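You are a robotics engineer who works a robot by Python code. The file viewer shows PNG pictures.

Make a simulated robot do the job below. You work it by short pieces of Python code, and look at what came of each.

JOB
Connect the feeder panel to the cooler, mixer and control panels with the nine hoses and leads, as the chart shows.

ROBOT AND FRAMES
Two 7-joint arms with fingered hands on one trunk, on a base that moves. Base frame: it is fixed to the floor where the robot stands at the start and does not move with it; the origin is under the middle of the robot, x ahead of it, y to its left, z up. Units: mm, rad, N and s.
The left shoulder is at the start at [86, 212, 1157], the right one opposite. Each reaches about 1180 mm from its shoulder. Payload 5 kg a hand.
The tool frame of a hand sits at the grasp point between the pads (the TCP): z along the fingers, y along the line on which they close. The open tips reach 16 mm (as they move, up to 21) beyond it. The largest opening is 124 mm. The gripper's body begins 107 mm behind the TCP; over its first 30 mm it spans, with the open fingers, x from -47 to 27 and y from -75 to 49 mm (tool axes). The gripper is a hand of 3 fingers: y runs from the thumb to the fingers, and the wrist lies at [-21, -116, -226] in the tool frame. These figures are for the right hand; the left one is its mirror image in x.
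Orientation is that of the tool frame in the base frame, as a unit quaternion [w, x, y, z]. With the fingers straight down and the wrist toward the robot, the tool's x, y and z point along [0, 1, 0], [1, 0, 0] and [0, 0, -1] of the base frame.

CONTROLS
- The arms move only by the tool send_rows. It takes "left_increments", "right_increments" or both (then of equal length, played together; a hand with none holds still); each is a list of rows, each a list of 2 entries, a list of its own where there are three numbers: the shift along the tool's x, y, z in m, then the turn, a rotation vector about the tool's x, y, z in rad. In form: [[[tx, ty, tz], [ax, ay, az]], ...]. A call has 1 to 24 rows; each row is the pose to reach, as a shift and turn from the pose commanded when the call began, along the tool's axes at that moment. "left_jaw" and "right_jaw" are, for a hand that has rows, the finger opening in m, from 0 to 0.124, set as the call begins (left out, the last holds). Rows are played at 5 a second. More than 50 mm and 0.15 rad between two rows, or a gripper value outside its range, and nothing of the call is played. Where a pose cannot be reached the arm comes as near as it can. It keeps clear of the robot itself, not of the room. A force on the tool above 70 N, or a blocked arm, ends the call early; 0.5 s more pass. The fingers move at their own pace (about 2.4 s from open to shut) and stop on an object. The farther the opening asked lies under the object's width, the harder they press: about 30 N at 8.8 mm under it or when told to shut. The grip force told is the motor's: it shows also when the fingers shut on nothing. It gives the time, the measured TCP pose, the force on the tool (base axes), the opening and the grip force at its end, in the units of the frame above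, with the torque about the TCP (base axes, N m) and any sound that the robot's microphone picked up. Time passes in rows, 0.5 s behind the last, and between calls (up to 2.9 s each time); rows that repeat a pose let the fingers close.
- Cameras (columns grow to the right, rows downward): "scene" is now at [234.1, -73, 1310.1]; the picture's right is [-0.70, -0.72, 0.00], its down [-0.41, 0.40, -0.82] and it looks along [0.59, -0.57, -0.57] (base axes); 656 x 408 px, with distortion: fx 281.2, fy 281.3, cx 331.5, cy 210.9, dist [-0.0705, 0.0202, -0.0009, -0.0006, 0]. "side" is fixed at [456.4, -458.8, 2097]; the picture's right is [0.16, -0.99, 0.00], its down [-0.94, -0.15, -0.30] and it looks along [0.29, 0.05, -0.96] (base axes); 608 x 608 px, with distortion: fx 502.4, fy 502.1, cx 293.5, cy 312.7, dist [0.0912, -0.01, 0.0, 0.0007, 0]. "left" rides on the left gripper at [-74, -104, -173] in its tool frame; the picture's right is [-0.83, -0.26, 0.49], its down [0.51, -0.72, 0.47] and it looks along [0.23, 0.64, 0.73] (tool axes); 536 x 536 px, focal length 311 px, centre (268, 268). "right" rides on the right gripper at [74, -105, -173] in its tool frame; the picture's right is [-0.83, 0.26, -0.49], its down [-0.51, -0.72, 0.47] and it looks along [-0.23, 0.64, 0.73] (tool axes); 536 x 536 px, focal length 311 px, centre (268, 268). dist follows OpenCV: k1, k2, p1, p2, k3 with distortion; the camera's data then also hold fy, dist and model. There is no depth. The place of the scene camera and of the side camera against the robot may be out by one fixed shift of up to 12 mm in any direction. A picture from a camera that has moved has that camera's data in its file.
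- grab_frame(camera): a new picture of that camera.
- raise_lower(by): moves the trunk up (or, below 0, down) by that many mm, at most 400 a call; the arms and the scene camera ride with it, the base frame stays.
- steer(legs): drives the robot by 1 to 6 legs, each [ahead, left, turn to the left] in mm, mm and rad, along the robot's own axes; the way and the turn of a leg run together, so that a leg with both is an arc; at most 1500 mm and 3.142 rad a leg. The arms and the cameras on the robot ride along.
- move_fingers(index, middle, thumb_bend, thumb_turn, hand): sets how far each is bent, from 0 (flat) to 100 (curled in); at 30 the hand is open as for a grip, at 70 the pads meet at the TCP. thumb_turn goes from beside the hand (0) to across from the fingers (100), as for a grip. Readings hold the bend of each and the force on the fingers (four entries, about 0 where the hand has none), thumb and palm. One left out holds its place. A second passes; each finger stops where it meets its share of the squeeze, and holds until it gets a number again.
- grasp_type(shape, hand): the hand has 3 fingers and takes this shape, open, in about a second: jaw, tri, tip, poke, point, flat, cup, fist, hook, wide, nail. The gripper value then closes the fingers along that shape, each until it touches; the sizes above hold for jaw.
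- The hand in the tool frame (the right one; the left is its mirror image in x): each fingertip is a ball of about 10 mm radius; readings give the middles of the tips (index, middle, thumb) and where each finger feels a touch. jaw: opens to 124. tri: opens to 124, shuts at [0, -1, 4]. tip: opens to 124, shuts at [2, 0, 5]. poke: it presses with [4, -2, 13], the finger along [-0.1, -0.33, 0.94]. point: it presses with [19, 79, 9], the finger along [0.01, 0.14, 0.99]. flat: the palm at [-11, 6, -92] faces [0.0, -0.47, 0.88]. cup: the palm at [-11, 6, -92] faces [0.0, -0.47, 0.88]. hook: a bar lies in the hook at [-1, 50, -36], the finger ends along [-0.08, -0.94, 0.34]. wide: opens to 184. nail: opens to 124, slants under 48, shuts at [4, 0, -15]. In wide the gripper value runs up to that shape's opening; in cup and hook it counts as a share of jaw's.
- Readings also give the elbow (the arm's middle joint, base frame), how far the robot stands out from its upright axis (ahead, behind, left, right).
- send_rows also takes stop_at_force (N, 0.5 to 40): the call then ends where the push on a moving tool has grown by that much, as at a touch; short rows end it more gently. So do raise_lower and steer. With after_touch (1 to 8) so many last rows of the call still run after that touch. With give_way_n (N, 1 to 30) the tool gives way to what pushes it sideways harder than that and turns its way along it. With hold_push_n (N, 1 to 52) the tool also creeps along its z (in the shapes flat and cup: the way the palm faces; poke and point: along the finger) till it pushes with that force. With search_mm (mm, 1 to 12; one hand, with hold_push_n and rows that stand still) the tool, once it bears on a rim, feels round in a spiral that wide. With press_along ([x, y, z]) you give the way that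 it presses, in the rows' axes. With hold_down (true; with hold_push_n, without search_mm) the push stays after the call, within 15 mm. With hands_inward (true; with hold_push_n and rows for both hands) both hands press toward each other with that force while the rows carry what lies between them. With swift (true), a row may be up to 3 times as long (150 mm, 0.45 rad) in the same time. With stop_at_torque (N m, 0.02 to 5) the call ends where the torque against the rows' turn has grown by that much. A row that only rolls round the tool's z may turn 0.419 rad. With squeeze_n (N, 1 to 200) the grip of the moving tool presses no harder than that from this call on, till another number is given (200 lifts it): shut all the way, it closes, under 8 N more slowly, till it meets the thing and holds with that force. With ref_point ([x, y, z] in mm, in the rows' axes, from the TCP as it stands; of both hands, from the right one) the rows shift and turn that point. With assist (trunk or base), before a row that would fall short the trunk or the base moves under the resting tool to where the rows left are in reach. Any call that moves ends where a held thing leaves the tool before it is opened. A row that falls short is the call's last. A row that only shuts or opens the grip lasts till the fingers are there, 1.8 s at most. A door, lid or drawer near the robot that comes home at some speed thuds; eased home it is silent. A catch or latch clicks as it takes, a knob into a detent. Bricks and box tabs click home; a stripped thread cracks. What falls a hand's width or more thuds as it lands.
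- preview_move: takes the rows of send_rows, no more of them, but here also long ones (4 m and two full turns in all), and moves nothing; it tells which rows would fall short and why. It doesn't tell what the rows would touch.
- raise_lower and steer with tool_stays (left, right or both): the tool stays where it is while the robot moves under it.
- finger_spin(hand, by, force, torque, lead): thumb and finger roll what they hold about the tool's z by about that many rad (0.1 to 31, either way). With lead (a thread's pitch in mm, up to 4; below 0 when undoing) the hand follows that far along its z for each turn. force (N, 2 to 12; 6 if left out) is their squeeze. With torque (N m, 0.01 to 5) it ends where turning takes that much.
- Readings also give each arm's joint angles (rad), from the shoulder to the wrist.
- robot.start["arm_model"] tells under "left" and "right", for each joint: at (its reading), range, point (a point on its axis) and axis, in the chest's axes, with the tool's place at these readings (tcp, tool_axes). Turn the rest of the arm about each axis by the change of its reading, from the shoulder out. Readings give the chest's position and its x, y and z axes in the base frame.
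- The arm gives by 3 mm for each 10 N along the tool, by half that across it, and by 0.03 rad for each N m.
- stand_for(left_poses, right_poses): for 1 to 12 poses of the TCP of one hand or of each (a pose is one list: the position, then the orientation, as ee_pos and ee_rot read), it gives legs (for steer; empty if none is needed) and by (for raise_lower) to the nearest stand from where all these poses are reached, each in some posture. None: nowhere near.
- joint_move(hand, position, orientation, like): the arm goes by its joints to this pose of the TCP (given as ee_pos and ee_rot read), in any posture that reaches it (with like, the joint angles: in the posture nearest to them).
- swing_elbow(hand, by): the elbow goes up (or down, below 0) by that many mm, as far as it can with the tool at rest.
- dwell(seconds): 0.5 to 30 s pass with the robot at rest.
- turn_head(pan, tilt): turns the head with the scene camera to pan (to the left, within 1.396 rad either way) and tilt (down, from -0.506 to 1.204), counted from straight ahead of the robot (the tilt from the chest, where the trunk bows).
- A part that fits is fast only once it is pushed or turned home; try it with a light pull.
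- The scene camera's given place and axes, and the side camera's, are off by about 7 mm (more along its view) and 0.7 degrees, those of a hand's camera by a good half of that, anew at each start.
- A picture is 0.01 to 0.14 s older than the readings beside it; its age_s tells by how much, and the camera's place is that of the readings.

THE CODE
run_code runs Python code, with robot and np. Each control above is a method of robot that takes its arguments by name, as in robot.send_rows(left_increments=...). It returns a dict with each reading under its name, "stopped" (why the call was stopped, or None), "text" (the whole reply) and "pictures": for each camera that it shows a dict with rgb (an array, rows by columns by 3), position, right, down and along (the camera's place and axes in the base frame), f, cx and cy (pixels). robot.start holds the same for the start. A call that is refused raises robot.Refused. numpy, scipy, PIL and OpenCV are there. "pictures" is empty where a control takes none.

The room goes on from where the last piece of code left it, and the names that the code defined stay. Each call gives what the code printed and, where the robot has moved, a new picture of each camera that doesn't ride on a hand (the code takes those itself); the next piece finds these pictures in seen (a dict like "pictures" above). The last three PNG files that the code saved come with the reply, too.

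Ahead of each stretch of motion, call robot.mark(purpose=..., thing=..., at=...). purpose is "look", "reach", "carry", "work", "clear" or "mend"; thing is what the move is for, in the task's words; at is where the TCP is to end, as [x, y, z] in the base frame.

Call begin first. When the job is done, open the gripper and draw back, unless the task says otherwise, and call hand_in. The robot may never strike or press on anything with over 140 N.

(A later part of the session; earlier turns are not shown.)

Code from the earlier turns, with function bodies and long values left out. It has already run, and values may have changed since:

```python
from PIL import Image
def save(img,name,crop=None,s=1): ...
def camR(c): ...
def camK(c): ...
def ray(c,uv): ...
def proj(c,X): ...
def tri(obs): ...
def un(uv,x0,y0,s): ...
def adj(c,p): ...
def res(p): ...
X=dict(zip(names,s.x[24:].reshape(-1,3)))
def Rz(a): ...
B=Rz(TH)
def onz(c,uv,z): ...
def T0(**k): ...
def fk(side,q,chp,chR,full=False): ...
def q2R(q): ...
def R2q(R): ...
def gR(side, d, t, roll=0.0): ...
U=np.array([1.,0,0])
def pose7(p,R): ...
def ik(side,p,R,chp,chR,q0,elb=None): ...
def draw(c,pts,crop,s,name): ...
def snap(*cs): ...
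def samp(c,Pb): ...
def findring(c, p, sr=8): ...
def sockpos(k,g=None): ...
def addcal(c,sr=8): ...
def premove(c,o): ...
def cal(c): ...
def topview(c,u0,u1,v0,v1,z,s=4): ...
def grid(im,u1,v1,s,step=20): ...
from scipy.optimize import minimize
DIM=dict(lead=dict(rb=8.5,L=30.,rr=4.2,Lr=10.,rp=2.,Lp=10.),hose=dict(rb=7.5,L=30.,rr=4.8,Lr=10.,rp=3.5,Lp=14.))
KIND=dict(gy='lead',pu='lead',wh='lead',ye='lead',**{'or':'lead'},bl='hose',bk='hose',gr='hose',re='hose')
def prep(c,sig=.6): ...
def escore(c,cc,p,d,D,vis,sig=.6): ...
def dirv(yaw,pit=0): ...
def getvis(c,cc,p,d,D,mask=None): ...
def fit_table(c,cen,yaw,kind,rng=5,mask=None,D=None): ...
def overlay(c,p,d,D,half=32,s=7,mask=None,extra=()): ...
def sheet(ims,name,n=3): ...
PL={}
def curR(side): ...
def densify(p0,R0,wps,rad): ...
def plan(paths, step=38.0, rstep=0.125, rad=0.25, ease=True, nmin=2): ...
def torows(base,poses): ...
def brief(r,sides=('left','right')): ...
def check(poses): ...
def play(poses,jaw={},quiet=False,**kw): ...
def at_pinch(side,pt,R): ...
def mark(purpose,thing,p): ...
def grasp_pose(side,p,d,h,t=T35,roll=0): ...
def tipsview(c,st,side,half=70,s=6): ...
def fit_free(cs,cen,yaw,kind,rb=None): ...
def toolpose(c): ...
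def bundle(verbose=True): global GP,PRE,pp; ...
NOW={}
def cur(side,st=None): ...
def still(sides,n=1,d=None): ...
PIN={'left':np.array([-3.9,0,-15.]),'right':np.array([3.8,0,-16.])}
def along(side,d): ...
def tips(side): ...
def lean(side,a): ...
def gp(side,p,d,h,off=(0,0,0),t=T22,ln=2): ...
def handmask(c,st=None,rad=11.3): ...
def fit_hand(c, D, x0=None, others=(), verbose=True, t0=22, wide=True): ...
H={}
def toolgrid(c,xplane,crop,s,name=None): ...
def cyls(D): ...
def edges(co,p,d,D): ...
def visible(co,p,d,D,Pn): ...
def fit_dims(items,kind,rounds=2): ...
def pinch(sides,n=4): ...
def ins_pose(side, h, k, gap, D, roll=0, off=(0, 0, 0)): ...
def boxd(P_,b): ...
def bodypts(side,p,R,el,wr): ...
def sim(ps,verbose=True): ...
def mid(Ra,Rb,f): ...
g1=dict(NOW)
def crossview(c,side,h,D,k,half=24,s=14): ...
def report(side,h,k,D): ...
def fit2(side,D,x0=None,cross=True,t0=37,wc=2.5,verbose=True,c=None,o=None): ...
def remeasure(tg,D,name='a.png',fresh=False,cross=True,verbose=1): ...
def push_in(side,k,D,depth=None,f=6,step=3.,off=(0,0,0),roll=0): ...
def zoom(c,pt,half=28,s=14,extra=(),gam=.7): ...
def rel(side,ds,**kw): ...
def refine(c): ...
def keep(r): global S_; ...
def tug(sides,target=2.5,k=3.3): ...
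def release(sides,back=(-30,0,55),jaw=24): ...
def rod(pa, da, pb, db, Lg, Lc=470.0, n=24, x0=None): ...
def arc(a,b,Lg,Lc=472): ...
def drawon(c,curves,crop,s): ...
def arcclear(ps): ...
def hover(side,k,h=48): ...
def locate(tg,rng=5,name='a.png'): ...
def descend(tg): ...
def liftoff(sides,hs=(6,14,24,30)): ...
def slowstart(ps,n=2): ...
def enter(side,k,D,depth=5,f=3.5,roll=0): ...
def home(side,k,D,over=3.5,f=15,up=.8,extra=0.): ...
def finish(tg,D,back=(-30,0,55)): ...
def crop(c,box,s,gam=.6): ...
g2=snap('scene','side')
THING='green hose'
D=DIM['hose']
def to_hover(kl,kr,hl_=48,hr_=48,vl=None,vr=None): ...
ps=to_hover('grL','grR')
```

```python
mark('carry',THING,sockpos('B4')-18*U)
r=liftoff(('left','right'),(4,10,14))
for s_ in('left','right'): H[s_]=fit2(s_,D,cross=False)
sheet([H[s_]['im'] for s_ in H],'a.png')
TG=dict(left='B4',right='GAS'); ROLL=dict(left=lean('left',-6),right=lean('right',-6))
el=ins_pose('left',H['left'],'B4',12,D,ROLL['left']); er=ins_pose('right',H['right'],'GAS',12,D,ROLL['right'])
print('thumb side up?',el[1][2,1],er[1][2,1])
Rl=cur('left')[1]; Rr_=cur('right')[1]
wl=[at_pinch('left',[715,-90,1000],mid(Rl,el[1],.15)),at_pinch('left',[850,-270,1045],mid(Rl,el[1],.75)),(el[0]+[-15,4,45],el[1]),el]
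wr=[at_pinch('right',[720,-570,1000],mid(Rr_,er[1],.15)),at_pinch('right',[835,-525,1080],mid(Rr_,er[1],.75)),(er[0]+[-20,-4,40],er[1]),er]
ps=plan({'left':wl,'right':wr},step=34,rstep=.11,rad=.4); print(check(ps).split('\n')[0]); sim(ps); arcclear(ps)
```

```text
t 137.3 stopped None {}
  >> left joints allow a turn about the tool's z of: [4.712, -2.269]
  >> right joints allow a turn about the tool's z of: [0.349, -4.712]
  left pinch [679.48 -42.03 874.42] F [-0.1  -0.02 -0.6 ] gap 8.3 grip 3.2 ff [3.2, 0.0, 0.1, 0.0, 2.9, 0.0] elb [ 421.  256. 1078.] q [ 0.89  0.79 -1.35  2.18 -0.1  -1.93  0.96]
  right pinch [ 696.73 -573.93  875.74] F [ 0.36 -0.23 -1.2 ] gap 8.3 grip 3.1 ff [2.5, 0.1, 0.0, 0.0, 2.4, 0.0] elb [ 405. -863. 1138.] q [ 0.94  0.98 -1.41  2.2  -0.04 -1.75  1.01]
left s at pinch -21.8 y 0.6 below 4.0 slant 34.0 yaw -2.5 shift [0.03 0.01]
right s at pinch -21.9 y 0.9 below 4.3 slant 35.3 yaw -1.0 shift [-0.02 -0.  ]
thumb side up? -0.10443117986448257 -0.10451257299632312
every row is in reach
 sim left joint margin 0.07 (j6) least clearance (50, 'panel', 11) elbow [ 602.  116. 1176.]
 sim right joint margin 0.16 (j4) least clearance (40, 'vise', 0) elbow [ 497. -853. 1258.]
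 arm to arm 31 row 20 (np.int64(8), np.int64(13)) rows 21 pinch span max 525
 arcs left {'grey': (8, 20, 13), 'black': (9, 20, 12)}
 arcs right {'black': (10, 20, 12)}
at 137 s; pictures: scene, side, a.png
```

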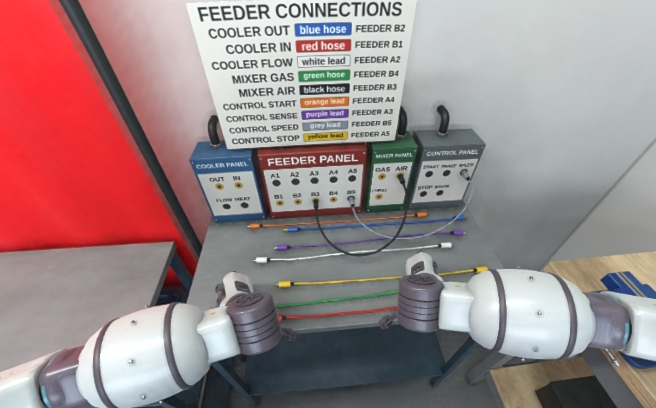

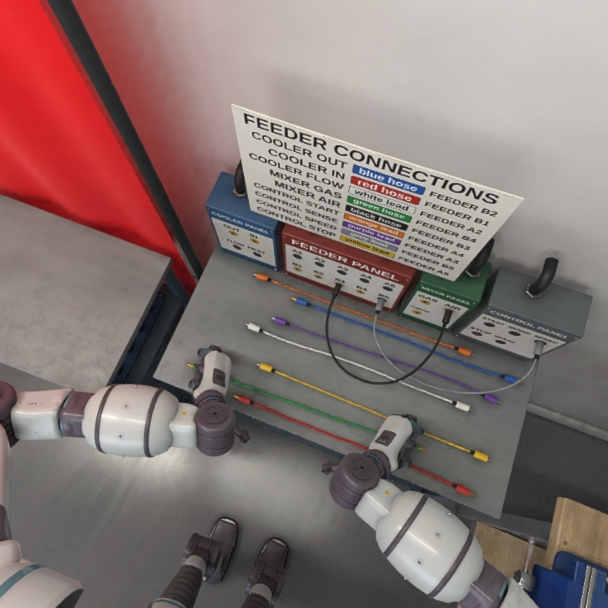

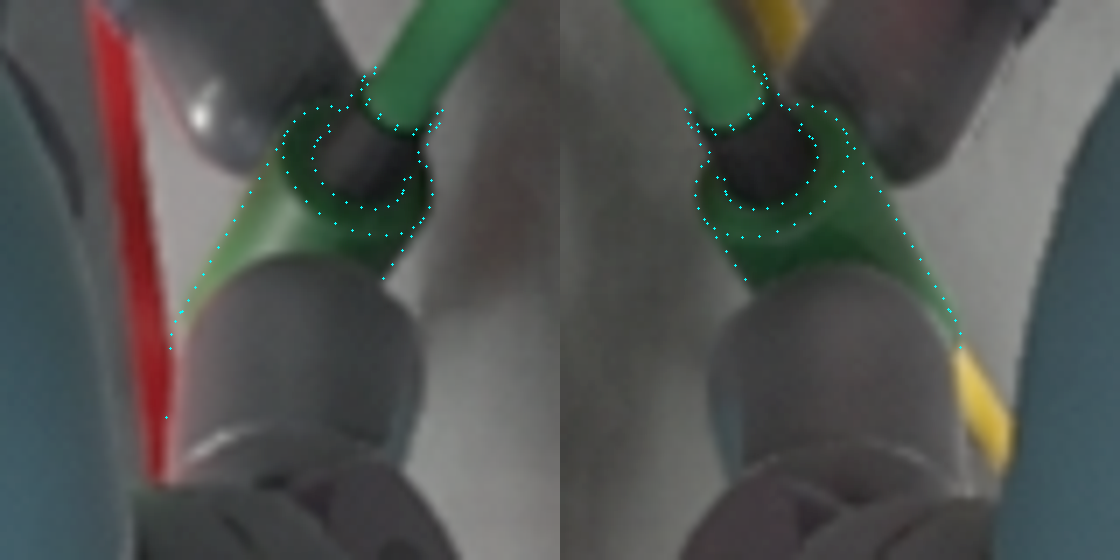

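```python
r=play(slowstart(ps),jaw=dict(left=0,right=0),squeeze_n=200)
remeasure(TG,D,verbose=2)
sheet([NOW[s_]['rgb'] for s_ in('left','right')],'b.png')
```

```text
t 142.4 stopped None {}
  >> left joints allow a turn about the tool's z of: [1.745, -3.142]
  >> right joints allow a turn about the tool's z of: [4.538, -3.142]
  left pinch [ 946.63 -344.89  923.98] F [ 0.15  0.24 -0.2 ] gap 4.7 grip 13.3 ff [15.9, 0.1, 0.0, 0.1, 15.2, 0.0] elb [ 600.  115. 1171.] q [ 1.35  0.44 -1.43  1.5   1.06 -0.74 -0.75]
  right pinch [ 944.25 -488.26 1005.43] F [ 0.82 -0.02 -0.5 ] gap 6.5 grip 13.3 ff [12.4, 0.1, 0.0, 0.0, 11.7, 0.0] elb [ 497. -853. 1257.] q [ 1.43  0.95 -1.4   1.67  1.51 -0.7  -1.17]
    [1.5  0.79 4.86] [36.72  2.73] [-1.01 -0.24] -712.1
    [1.48 0.96 5.19] [36.92  2.58] [-0.69 -0.26] -711.5
    [2.28 0.39 4.62] [31.71 -3.28] [ 0.34 -0.05] -639.4
left s at pinch -20.0 y 0.8 below 4.9 slant 36.7 yaw 2.7 shift [-1.01 -0.24]
  left B4 tip-socket [-12.72  -2.01  -6.66] yaw -4.6 pitch -3.5
    [-0.28  0.05  4.17] [33.53 -1.75] [-0.31  0.08] -796.8
    [3.55 0.59 4.65] [37.68  2.49] [ 0.49 -0.15] -669.7
    [-0.27  0.19  4.33] [34.12 -1.35] [-0.29  0.06] -796.0
right s at pinch -18.2 y 0.1 below 4.2 slant 33.5 yaw -1.8 shift [-0.31  0.08]
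  right GAS tip-socket [-14.09  -2.7   -1.45] yaw -0.7 pitch 1.7
at 143 s; pictures: scene, side, a.png, b.png
```

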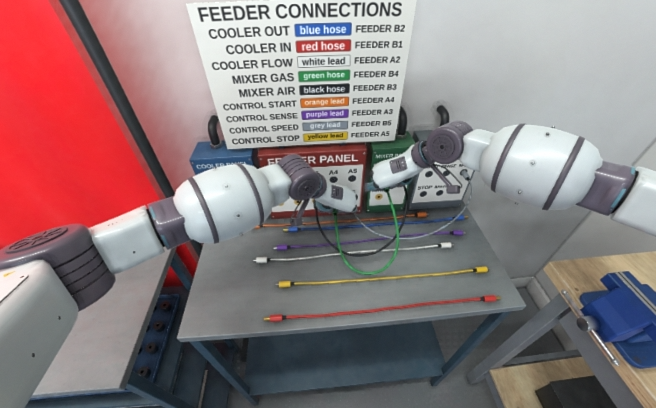

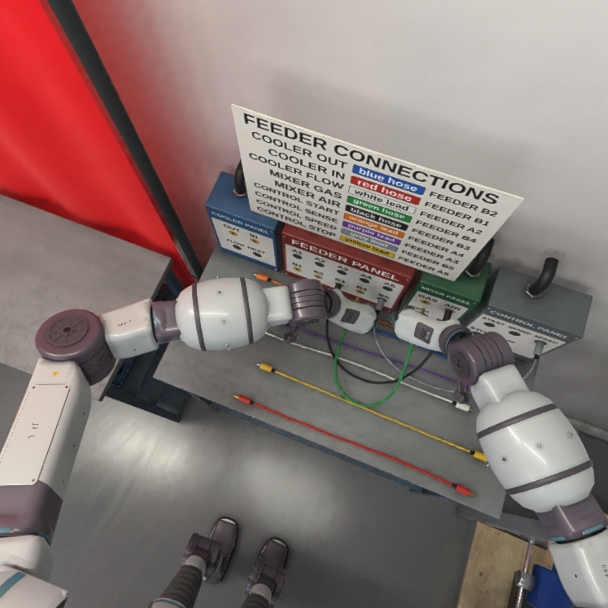

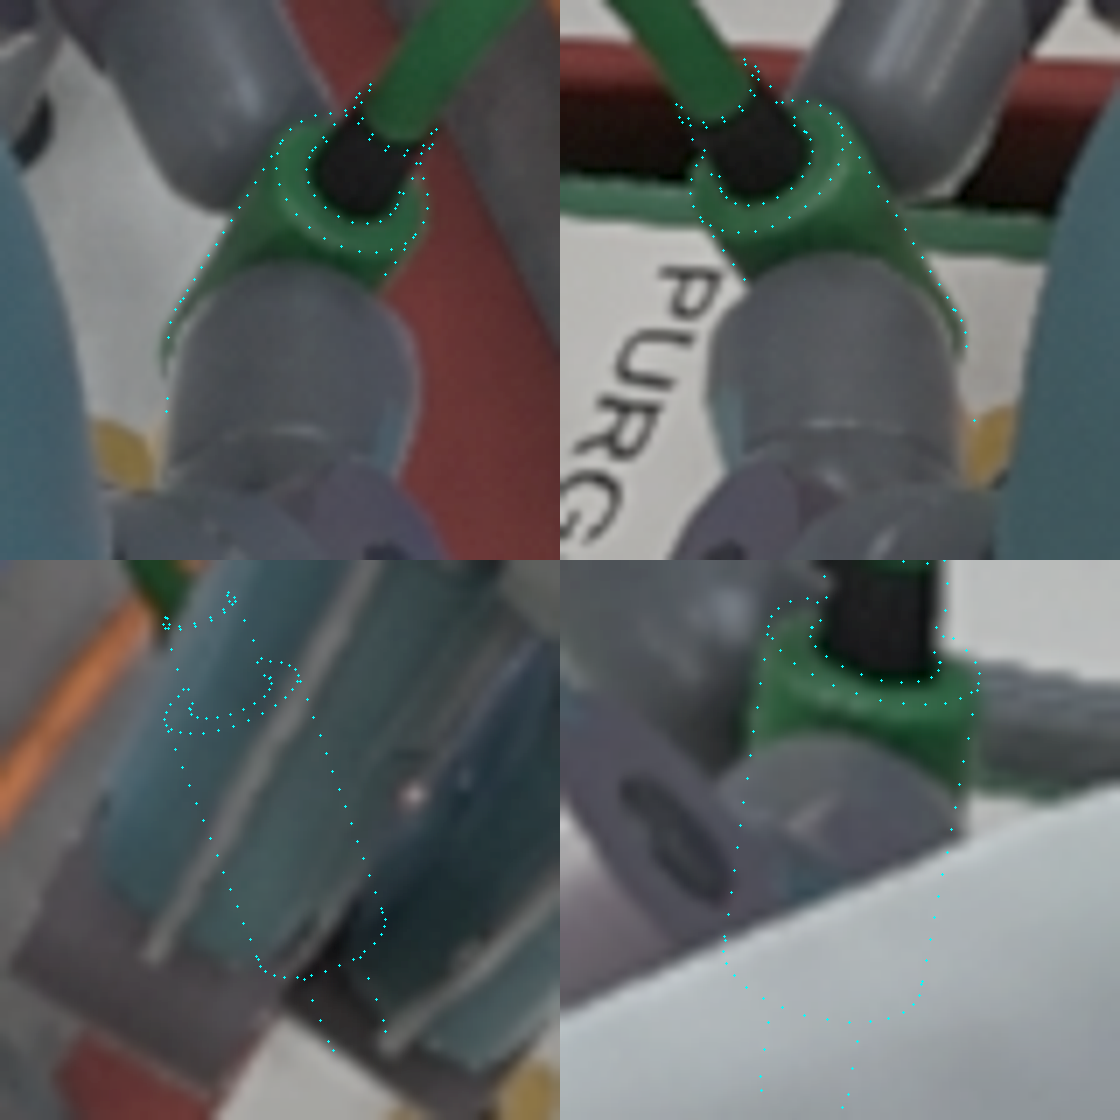

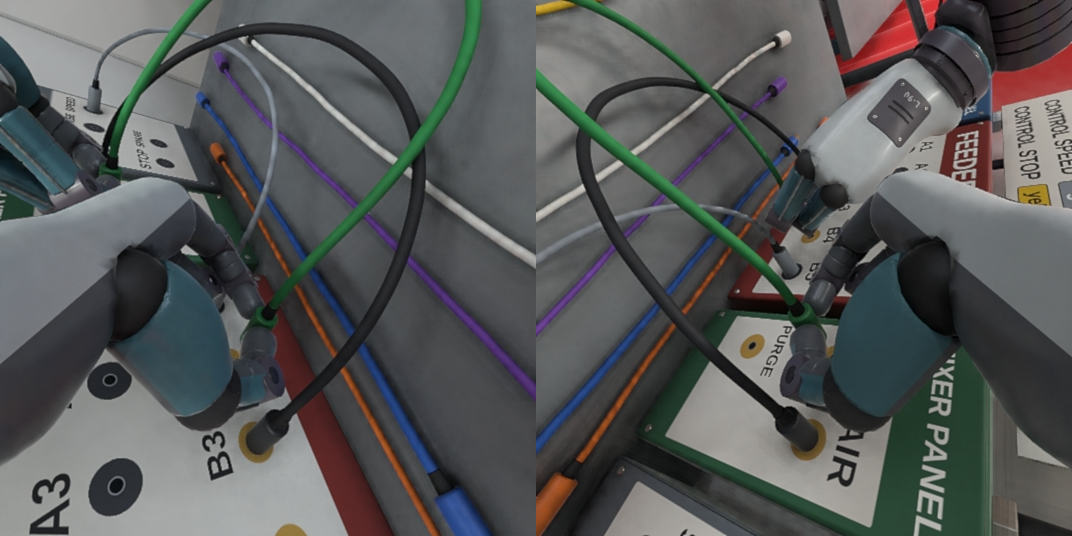

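```python
def profile(side,D,x0,c=None,yaws=range(-8,9,2)):
    c=c or NOW[side]; st=c['st']; cc=cal(c); p,R=toolpose(c); sg=1 if side=='right' else -1
    tp=np.array(st[side+'_fingertips'],float); midp=(tp[0]+tp[2])/2; mask=handmask(c)
    def pdT(x):
        t=x[3]/20; yw=x[4]/20; d=np.array([-sg*np.cos(t)*np.cos(yw),np.sin(yw),np.sin(t)*np.cos(yw)]); n=np.array([sg*np.sin(t),0,np.cos(t)])
        return midp+x[0]*d+np.array([0,x[1],0])+x[2]*n+18.5*d,d
    def pd(x): a,d=pdT(x); return p+R@a,R@d
    vis=getvis(c,cc,*pd(x0),D,mask); out=[]
    for yw in yaws:
        y4=np.radians(yw)*20; x=np.array(x0[:4],float); x[3]+=(y4-x0[4])*.65
        f=lambda x:-escore(c,cc,*pd(np.r_[x,y4]),D,vis,.6)+4*((x[1]-.5)/1.)**2+2*((x[2]-4.4)/1.5)**2
        s=minimize(f,x,method='Nelder-Mead',options=dict(initial_simplex=np.vstack([x,x+np.eye(4)*.6]),xatol=.03,fatol=.03))
        x=np.r_[s.x,y4]; a,d=pdT(x); out.append((s.fun,x,a,d))
    return out
for s_ in TG:
    print(s_,NOW[s_].get('ref'))
    p,R=cur(s_)
    for f,x,a,d in profile(s_,D,H[s_]['x']): print('  yaw %.0f cost %.1f'%(np.degrees(x[4]/20),f),x[:3],'slant %.1f'%np.degrees(x[3]/20),'tip',p+R@(a+D['Lp']*d)-sockpos(TG[s_]))
for s_ in TG:
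    print('grey',s_)
    for f,x,a,d in profile(s_,DIM['lead'],np.array([.3,.2,3.9,12.7,0]),g1[s_]): print('  yaw %.0f cost %.1f'%(np.degrees(x[4]/20),f),x[:3],'slant %.1f'%np.degrees(x[3]/20))
```

```text
left (5, array([ 0.63, -0.25, -0.23,  0.  , -0.  , -0.  ]))
  yaw -8 cost -366.8 [1.76 0.91 5.29] slant 28.6 tip [-11.89   4.03  -1.47]
  yaw -6 cost -406.3 [3.35 0.81 5.18] slant 30.9 tip [-10.31   3.12  -2.78]
  yaw -4 cost -418.1 [2.45 0.37 4.64] slant 31.7 tip [-11.2    2.23  -2.88]
  yaw -2 cost -422.0 [2.64 0.44 4.65] slant 32.9 tip [-11.07   0.97  -3.76]
  yaw 0 cost -420.6 [2.07 0.56 4.77] slant 35.0 tip [-11.86  -0.24  -5.38]
  yaw 2 cost -421.0 [1.53 0.45 4.6 ] slant 36.4 tip [-12.6   -1.27  -6.11]
  yaw 4 cost -418.9 [1.04 0.55 4.6 ] slant 37.8 tip [-13.37  -2.46  -7.1 ]
  yaw 6 cost -414.3 [1.34 0.84 4.93] slant 40.1 tip [-13.58  -3.82  -8.93]
  yaw 8 cost -410.7 [-0.29  0.7   4.66] slant 41.3 tip [-15.52  -4.57  -9.25]
right (3, array([ 0.49, -0.81, -0.54,  0.  , -0.  ,  0.  ]))
  yaw -8 cost -420.4 [2.   0.62 4.97] slant 28.6 tip [-11.86  -5.82   1.25]
  yaw -6 cost -433.4 [1.23 0.48 4.76] slant 30.6 tip [-12.56  -4.77  -0.01]
  yaw -4 cost -444.9 [0.62 0.33 4.57] slant 31.9 tip [-13.15  -3.72  -0.76]
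  yaw -2 cost -451.0 [-0.18  0.23  4.39] slant 33.5 tip [-13.98  -2.69  -1.64]
  yaw 0 cost -452.8 [-0.42  0.38  4.45] slant 34.7 tip [-14.31  -1.45  -2.54]
  yaw 2 cost -442.4 [-1.01  0.46  4.44] slant 36.2 tip [-15.06  -0.32  -3.55]
  yaw 4 cost -432.5 [-1.01  0.5   4.32] slant 38.3 tip [-15.33   0.74  -4.72]
  yaw 6 cost -425.2 [-1.96  0.32  4.1 ] slant 39.8 tip [-16.55   1.53  -5.37]
  yaw 8 cost -396.7 [ 0.09 -0.06  3.82] slant 42.1 tip [-14.93   2.44  -6.65]
grey left
  yaw -8 cost -413.2 [ 2.22 -0.54  3.82] slant 28.2
  yaw -6 cost -422.0 [ 1.62 -0.55  3.94] slant 30.1
  yaw -4 cost -441.1 [2.99 0.15 4.35] slant 31.6
  yaw -2 cost -450.2 [ 2.13 -0.09  4.21] slant 32.9
  yaw 0 cost -462.8 [ 1.43 -0.13  4.01] slant 34.3
  yaw 2 cost -471.2 [0.93 0.03 4.07] slant 35.7
  yaw 4 cost -476.9 [0.08 0.09 3.8 ] slant 36.4
  yaw 6 cost -478.8 [0.36 0.62 4.3 ] slant 38.3
  yaw 8 cost -476.1 [-1.28  0.28  4.1 ] slant 40.4
grey right
  yaw -8 cost -540.5 [1.71 0.37 4.33] slant 32.8
  yaw -6 cost -555.1 [1.33 0.45 4.22] slant 33.9
  yaw -4 cost -560.6 [0.88 0.55 4.12] slant 34.9
  yaw -2 cost -563.4 [0.1  0.25 3.85] slant 36.5
  yaw 0 cost -552.0 [-0.24  0.57  3.98] slant 37.8
  yaw 2 cost -541.9 [-0.51  0.67  4.06] slant 38.2
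  yaw 4 cost -531.5 [-1.79  0.59  4.14] slant 40.4
  yaw 6 cost -528.0 [-2.92  0.49  3.93] slant 41.8
  yaw 8 cost -514.6 [-1.49  1.58  4.79] slant 43.4
at 143 s; pictures: none, as the robot has not moved
```

```python
def fit1(side,D,x0=None,y0=0.,verbose=True):
    if x0 is None: x0=fit2(side,D,cross=False,verbose=0)['x']
    pr=profile(side,D,x0[:5],yaws=np.arange(-7.5,7.6,1.5)); yw=np.array([np.degrees(o[1][4]/20) for o in pr])
    cst=np.array([o[0] for o in pr])+.7*(yw-y0)**2; w=np.exp(-(cst-cst.min())/4); w/=w.sum()
    x=sum(a*o[1] for a,o in zip(w,pr)); a=sum(a_*o[2] for a_,o in zip(w,pr)); d=sum(a_*o[3] for a_,o in zip(w,pr)); d/=np.linalg.norm(d)
    c=NOW[side]; p,R=toolpose(c)
    if verbose: print(side,'s at pinch %.1f y %.1f below %.1f slant %.1f yaw %.1f +- %.1f'%(-18.5-x[0],x[1],x[2],np.degrees(x[3]/20),np.degrees(x[4]/20),np.sqrt(w@(yw-w@yw)**2)))
    return dict(x=np.r_[x,0,0],a=a,d=d,im=overlay(c,p+R@a,R@d,D,40,7,handmask(c)))
def remeasure1(tg,D,name='a.png'):
    for s_,k in tg.items(): H[s_]=fit1(s_,D,H[s_]['x']); report(s_,H[s_],k,D)
    sheet([H[s_]['im'] for s_ in tg],name)
remeasure1(TG,D)
def square(tg,D,gap=4):
    w={s_:[ins_pose(s_,H[s_],k,gap,D,ROLL[s_])] for s_,k in tg.items()}
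    return play(plan(w,step=6,rstep=.04),stop_at_force=4)
r=square(TG,D)
remeasure1(TG,D)
```

```text
left s at pinch -20.6 y 0.5 below 4.7 slant 34.8 yaw -0.2 +- 1.6
  left B4 tip-socket [-11.78  -0.09  -5.14] yaw -1.9 pitch -1.3
right s at pinch -18.1 y 0.3 below 4.4 slant 34.4 yaw -0.6 +- 1.0
  right GAS tip-socket [-14.22  -1.82  -2.32] yaw 0.4 pitch 0.7
t 143.9 stopped None {}
  >> left joints allow a turn about the tool's z of: [1.745, -3.142]
  >> right joints allow a turn about the tool's z of: [4.538, -3.142]
  left pinch [ 953.81 -346.14  929.61] F [ 0.46 -0.21 -1.  ] gap 5.5 grip 13.4 ff [13.1, 0.0, 0.0, 0.1, 12.1, 0.1] elb [ 603.  109. 1172.] q [ 1.35  0.43 -1.42  1.5   1.02 -0.75 -0.71]
  right pinch [ 954.37 -486.8  1008.01] F [ 0.68  0.15 -0.1 ] gap 7.0 grip 14.2 ff [12.3, 0.0, 0.0, 0.0, 11.8, 0.0] elb [ 505. -844. 1251.] q [ 1.44  0.93 -1.4   1.64  1.51 -0.73 -1.17]
left s at pinch -20.7 y 0.5 below 4.9 slant 32.9 yaw -0.7 +- 1.2
  left B4 tip-socket [-4.28 -0.18  2.23] yaw -0.0 pitch 1.6
right s at pinch -19.4 y 0.7 below 3.1 slant 33.0 yaw -1.0 +- 1.1
  right GAS tip-socket [-3.93 -1.19  1.22] yaw -0.5 pitch 1.3
at 144 s; pictures: scene, side, a.png
```

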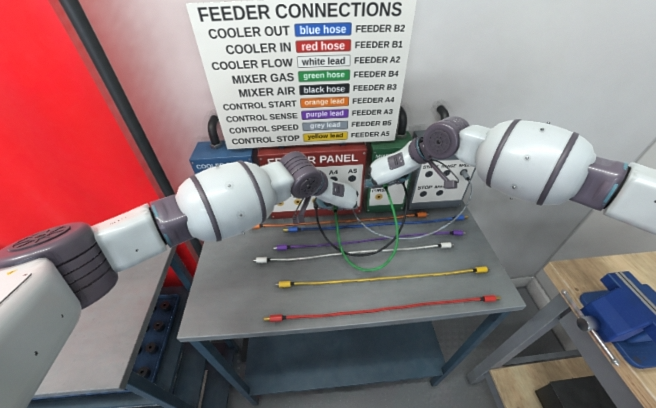

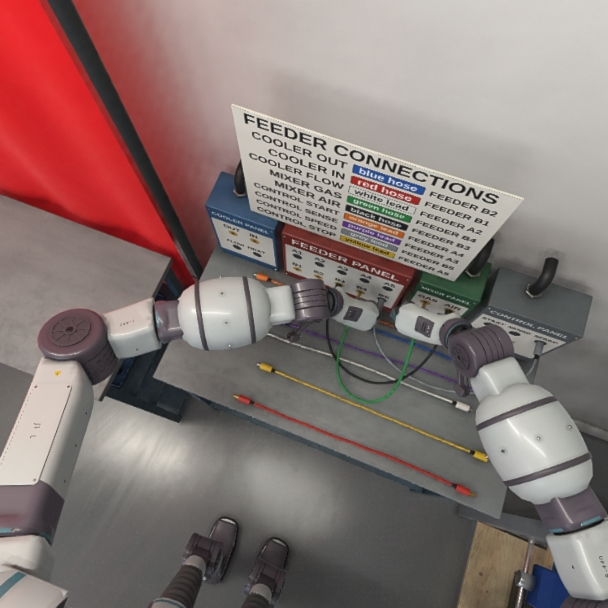

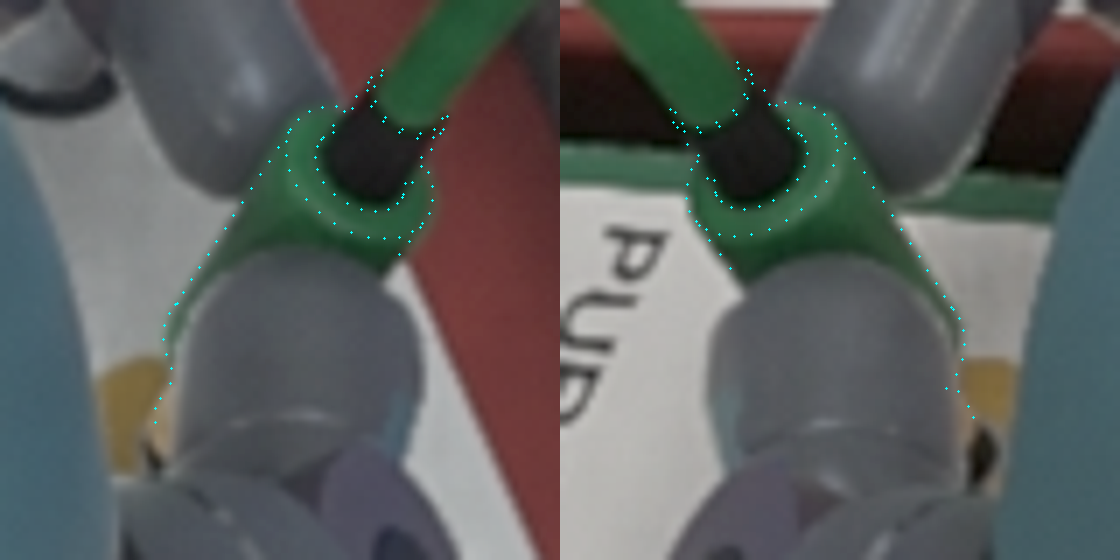

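```python
def plug(side,k,D,extra=4,f=18):
    r=enter(side,k,D,roll=ROLL[side])
    if r['stopped']: return False
    r=home(side,k,D,extra=extra,f=f)
    return 'snap' in str(r.get('heard',''))
ok=plug('left','B4',D); print(ok)
if ok:
    remeasure1({'right':'GAS'},D); ok=plug('right','GAS',D); print(ok)
remeasure1(TG,D)
sheet([NOW[s_]['rgb'] for s_ in('left','right')],'b.png')
```

```text
t 145.8 stopped stopped in row 5 (left hand): the force on the tool changed by as much as was asked; the commanded pose now lies on the row's line, as far along as the tool got {}
  >> left joints allow a turn about the tool's z of: [1.745, -2.967]
  >> stopped in row 5 (left hand): the force on the tool changed by as much as was asked; the commanded pose now lies on the row's line, as far along as the tool got
  left pinch [ 961.75 -344.13  928.57] F [-2.57  0.97 -1.5 ] gap 4.4 grip 27.2 ff [25.6, 0.0, 0.1, 0.1, 26.9, 0.0] elb [ 606.  105. 1174.] q [ 1.36  0.42 -1.42  1.45  1.07 -0.76 -0.75]
  left B4 tip-socket [3.52 1.92 0.22] yaw 0.1 pitch 0.1
False
left s at pinch -22.6 y 0.0 below 5.9 slant 29.8 yaw 0.1 +- 1.3
  left B4 tip-socket [5.93 0.69 1.41] yaw -1.1 pitch 3.1
right s at pinch -19.4 y 0.8 below 3.2 slant 33.2 yaw -0.3 +- 1.2
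  right GAS tip-socket [-4.19 -0.47  1.26] yaw 0.2 pitch 1.0
at 146 s; pictures: scene, side, a.png, b.png
```

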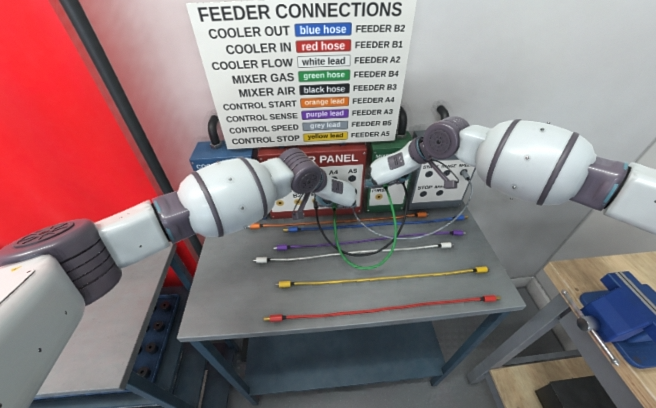

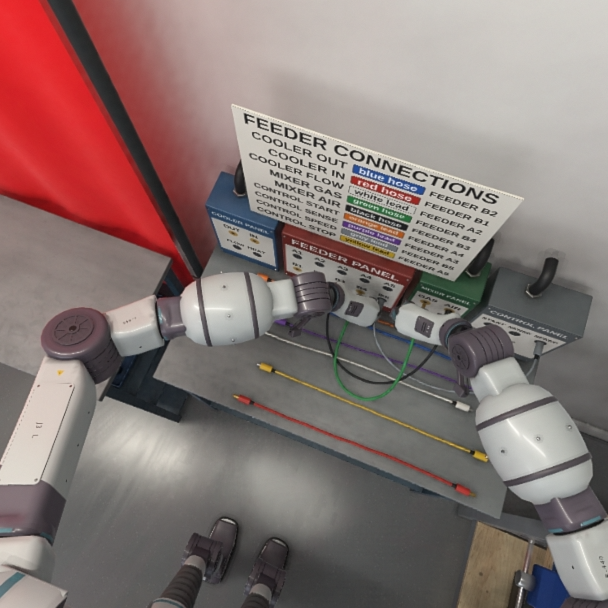

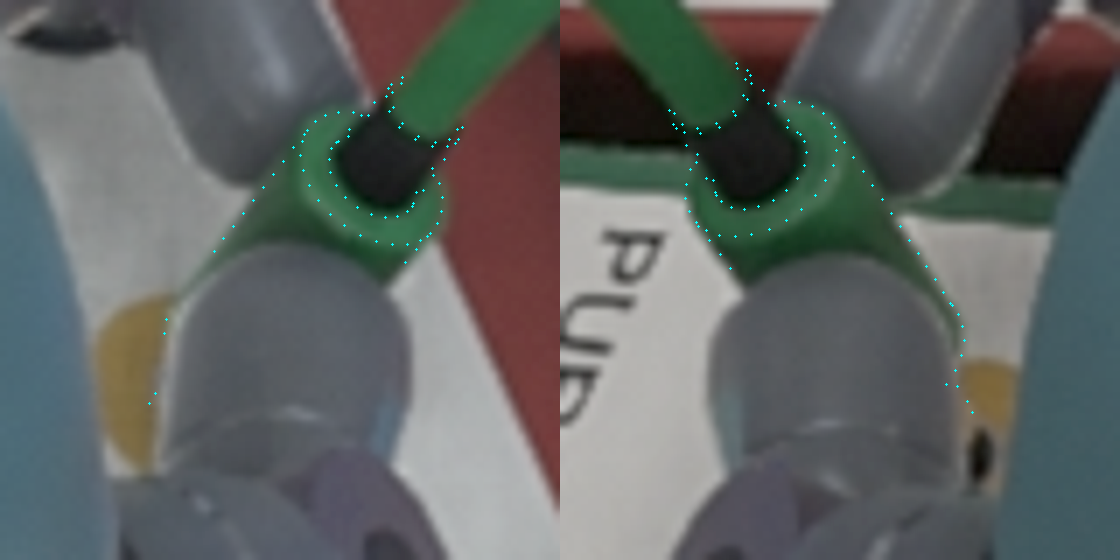

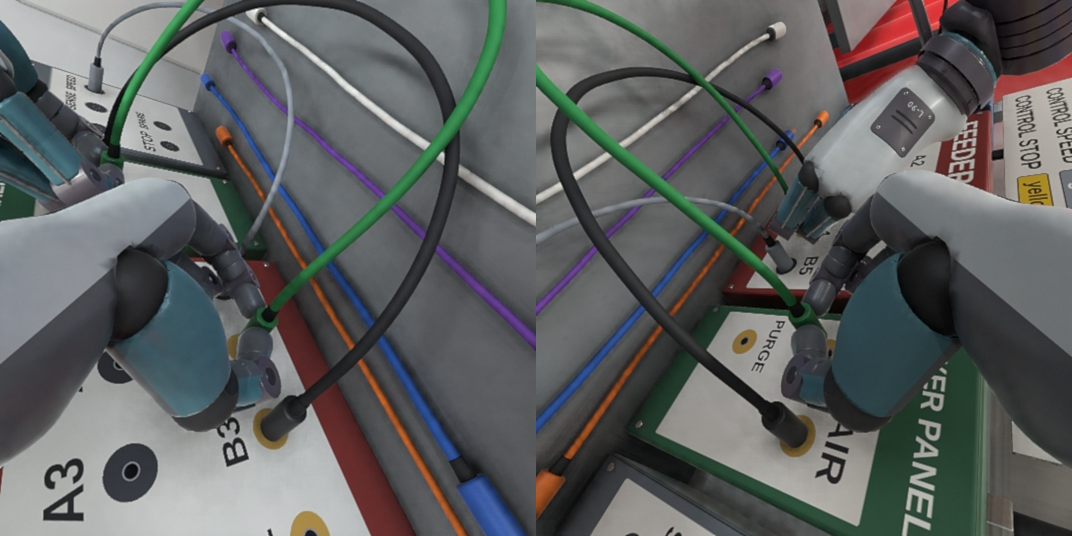

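```python
r=home('left','B4',D,extra=4,f=18,over=4.5)
remeasure1({'left':'B4'},D)
```

```text
t 147.7 stopped None {'heard': 'snap'}
  >> left joints allow a turn about the tool's z of: [1.745, -2.967]
  >> heard: snap
  left pinch [ 971.98 -344.93  928.54] F [-9.37  1.63 -0.1 ] gap 4.4 grip 30.1 ff [28.4, 0.1, 0.0, 0.0, 30.0, 0.0] elb [ 603.  101. 1170.] q [ 1.35  0.42 -1.41  1.45  0.99 -0.72 -0.73]
  left B4 tip-socket [16.35  0.04  3.9 ] yaw -0.8 pitch 6.9
left s at pinch -20.5 y 0.3 below 5.3 slant 34.1 yaw 0.3 +- 1.5
  left B4 tip-socket [14.19  0.89  1.34] yaw -0.6 pitch 2.6
at 148 s; pictures: scene, side, a.png
```

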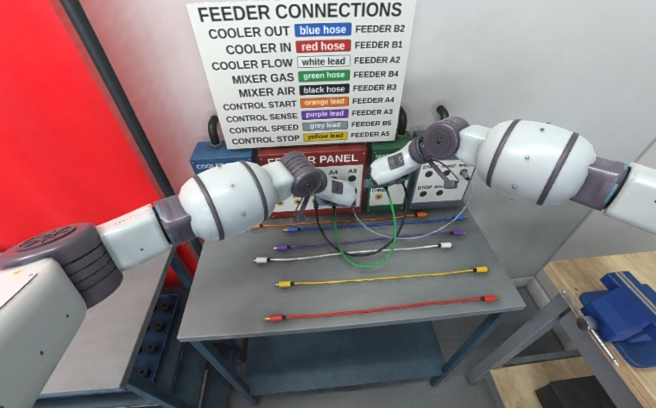

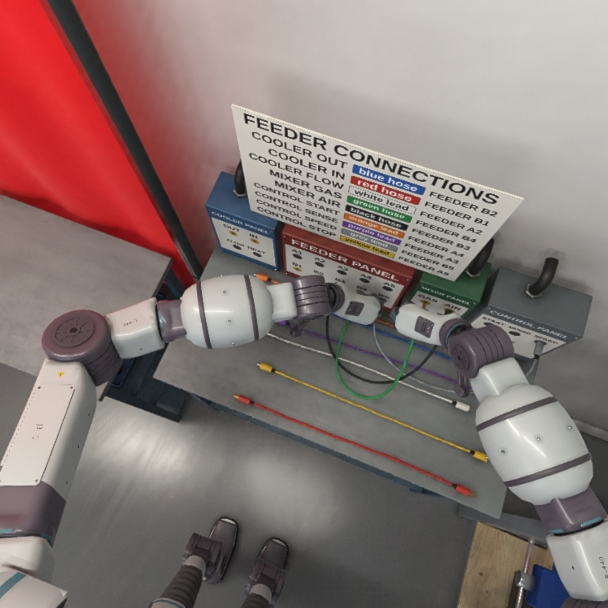

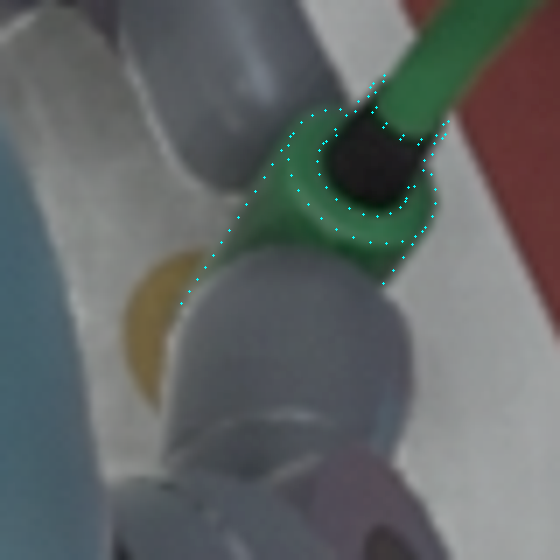

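```python
def plug(side,k,D,extra=4,f=18):
    r=enter(side,k,D,roll=ROLL[side],f=4)
    if r['stopped']:
        H[side]=fit1(side,D,H[side]['x']); report(side,H[side],k,D); p,R=cur(side); e=p+R@(H[side]['a']+D['Lp']*H[side]['d'])-sockpos(k)
        if e[0]<3.5 or np.hypot(e[1],e[2])>2.5: return False
    r=home(side,k,D,extra=extra,f=f,over=4)
    return 'snap' in str(r.get('heard',''))
remeasure1({'right':'GAS'},D); ok=plug('right','GAS',D); print(ok)
remeasure1(TG,D)
```

```text
right s at pinch -19.4 y 0.8 below 3.2 slant 33.0 yaw -0.4 +- 1.3
  right GAS tip-socket [-3.72  0.88  1.71] yaw 0.2 pitch 1.4
t 149.7 stopped None {}
  >> right joints allow a turn about the tool's z of: [4.712, -2.967]
  right pinch [ 962.09 -485.25 1006.17] F [-0.57  0.28  0.2 ] gap 7.1 grip 13.1 ff [12.3, 0.0, 0.0, 0.1, 11.8, 0.0] elb [ 512. -839. 1254.] q [ 1.45  0.91 -1.39  1.6   1.54 -0.75 -1.18]
  right GAS tip-socket [ 3.66  0.54 -1.49] yaw -0.3 pitch -0.0
t 151.4 stopped None {'heard': 'snap'}
  >> right joints allow a turn about the tool's z of: [5.061, -3.142]
  >> heard: snap
  right pinch [ 974.63 -486.5  1007.34] F [-9.9   1.71 -1.2 ] gap 6.2 grip 29.4 ff [28.3, 0.1, 0.1, 0.0, 26.6, 0.0] elb [ 512. -839. 1251.] q [ 1.43  0.9  -1.38  1.6   1.5  -0.7  -1.2 ]
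  right GAS tip-socket [16.46 -0.56  1.94] yaw -0.1 pitch 3.7
True
left s at pinch -20.8 y 0.3 below 5.2 slant 34.1 yaw 0.2 +- 1.2
  left B4 tip-socket [14.58  1.07  1.68] yaw -0.5 pitch 2.7
right s at pinch -20.5 y 0.0 below 4.3 slant 33.8 yaw -1.0 +- 1.1
  right GAS tip-socket [17.54 -0.67  0.69] yaw -0.8 pitch 2.9
at 151 s; pictures: scene, side, a.png
```

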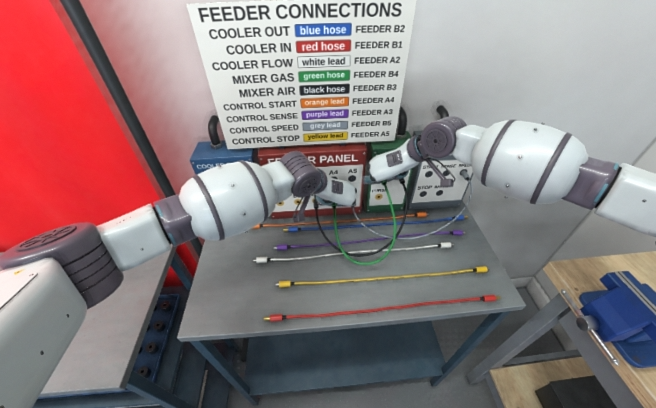

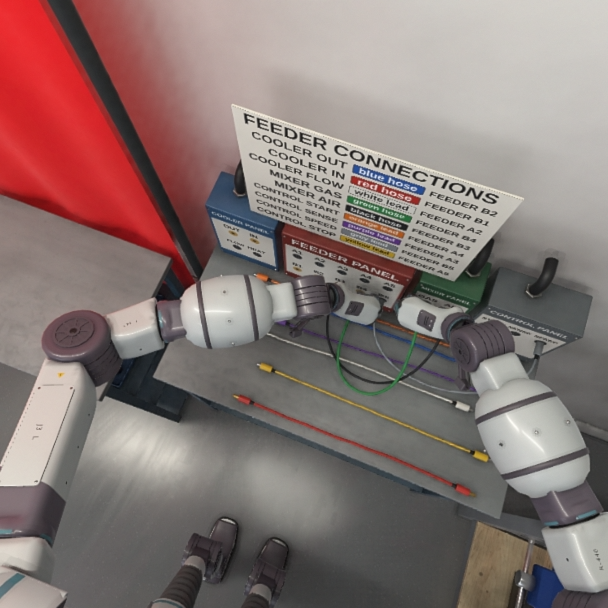

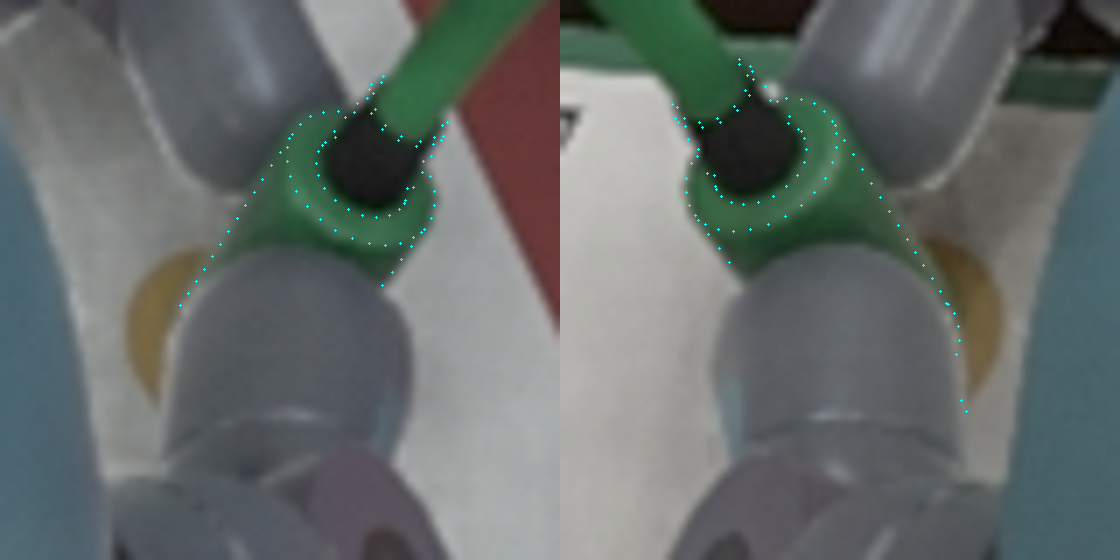

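```python
def finish(tg,D,back=(-22,0,55),jaw=19):
    sides=tuple(tg); before={}
    for s_,k in tg.items(): p,R=cur(s_); before[s_]=(p+R@H[s_]['a'])[0]
    r=tug(sides,3,1.8); ok=True
    for s_,k in tg.items():
        H[s_]=fit1(s_,D,H[s_]['x'],verbose=0); report(s_,H[s_],k,D); p,R=cur(s_)
        ok&=(p+R@H[s_]['a']-sockpos(k))[0]>-2.6
    print('stayed home',ok)
    if ok: release(sides,back,jaw)
    return ok
finish(TG,D)
sheet([np.array(Image.fromarray(NOW[s_]['rgb']).resize((750,750),Image.BICUBIC)) for s_ in('left','right')],'b.png')
```

```text
t 152.7 stopped None {}
  >> left joints allow a turn about the tool's z of: [1.745, -3.142]
  >> right joints allow a turn about the tool's z of: [5.061, -3.142]
  left pinch [ 971.29 -345.    927.72] F [-0.83 -0.9  -0.2 ] gap 4.3 grip 16.5 ff [16.4, 0.0, 0.0, 0.1, 16.8, 0.0] elb [ 607.  103. 1165.] q [ 1.35  0.42 -1.41  1.46  0.99 -0.72 -0.72]
  right pinch [ 973.99 -486.5  1007.1 ] F [3.42 1.67 1.3 ] gap 5.6 grip 30.2 ff [24.4, 0.0, 0.0, 0.0, 22.9, 0.1] elb [ 508. -840. 1249.] q [ 1.43  0.91 -1.38  1.61  1.49 -0.7  -1.19]
  left B4 tip-socket [14.99  0.69  1.62] yaw -0.4 pitch 3.9
  right GAS tip-socket [17.66  0.74  0.46] yaw 0.6 pitch 3.6
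stayed home True
{'left': 20.2, 'right': 19.8}
t 157.1 stopped None {}
  >> left joints allow a turn about the tool's z of: [1.745, -3.142]
  >> right joints allow a turn about the tool's z of: [4.363, -3.142]
  left pinch [ 948.45 -346.25  983.68] F [-0.04 -0.73  0.  ] gap 18.7 grip 0.1 ff [0.0, 0.1, 0.1, 0.0, 0.0, 0.1] elb [ 605.  122. 1187.] q [ 1.38  0.46 -1.38  1.59  0.97 -0.81 -0.65]
  right pinch [ 949.57 -486.37 1062.63] F [0.2  0.04 0.  ] gap 19.8 grip 0.0 ff [0.1, 0.1, 0.0, 0.0, 0.1, 0.0] elb [ 495. -858. 1267.] q [ 1.47  0.96 -1.35  1.71  1.48 -0.76 -1.12]
at 157 s; pictures: scene, side, b.png
```

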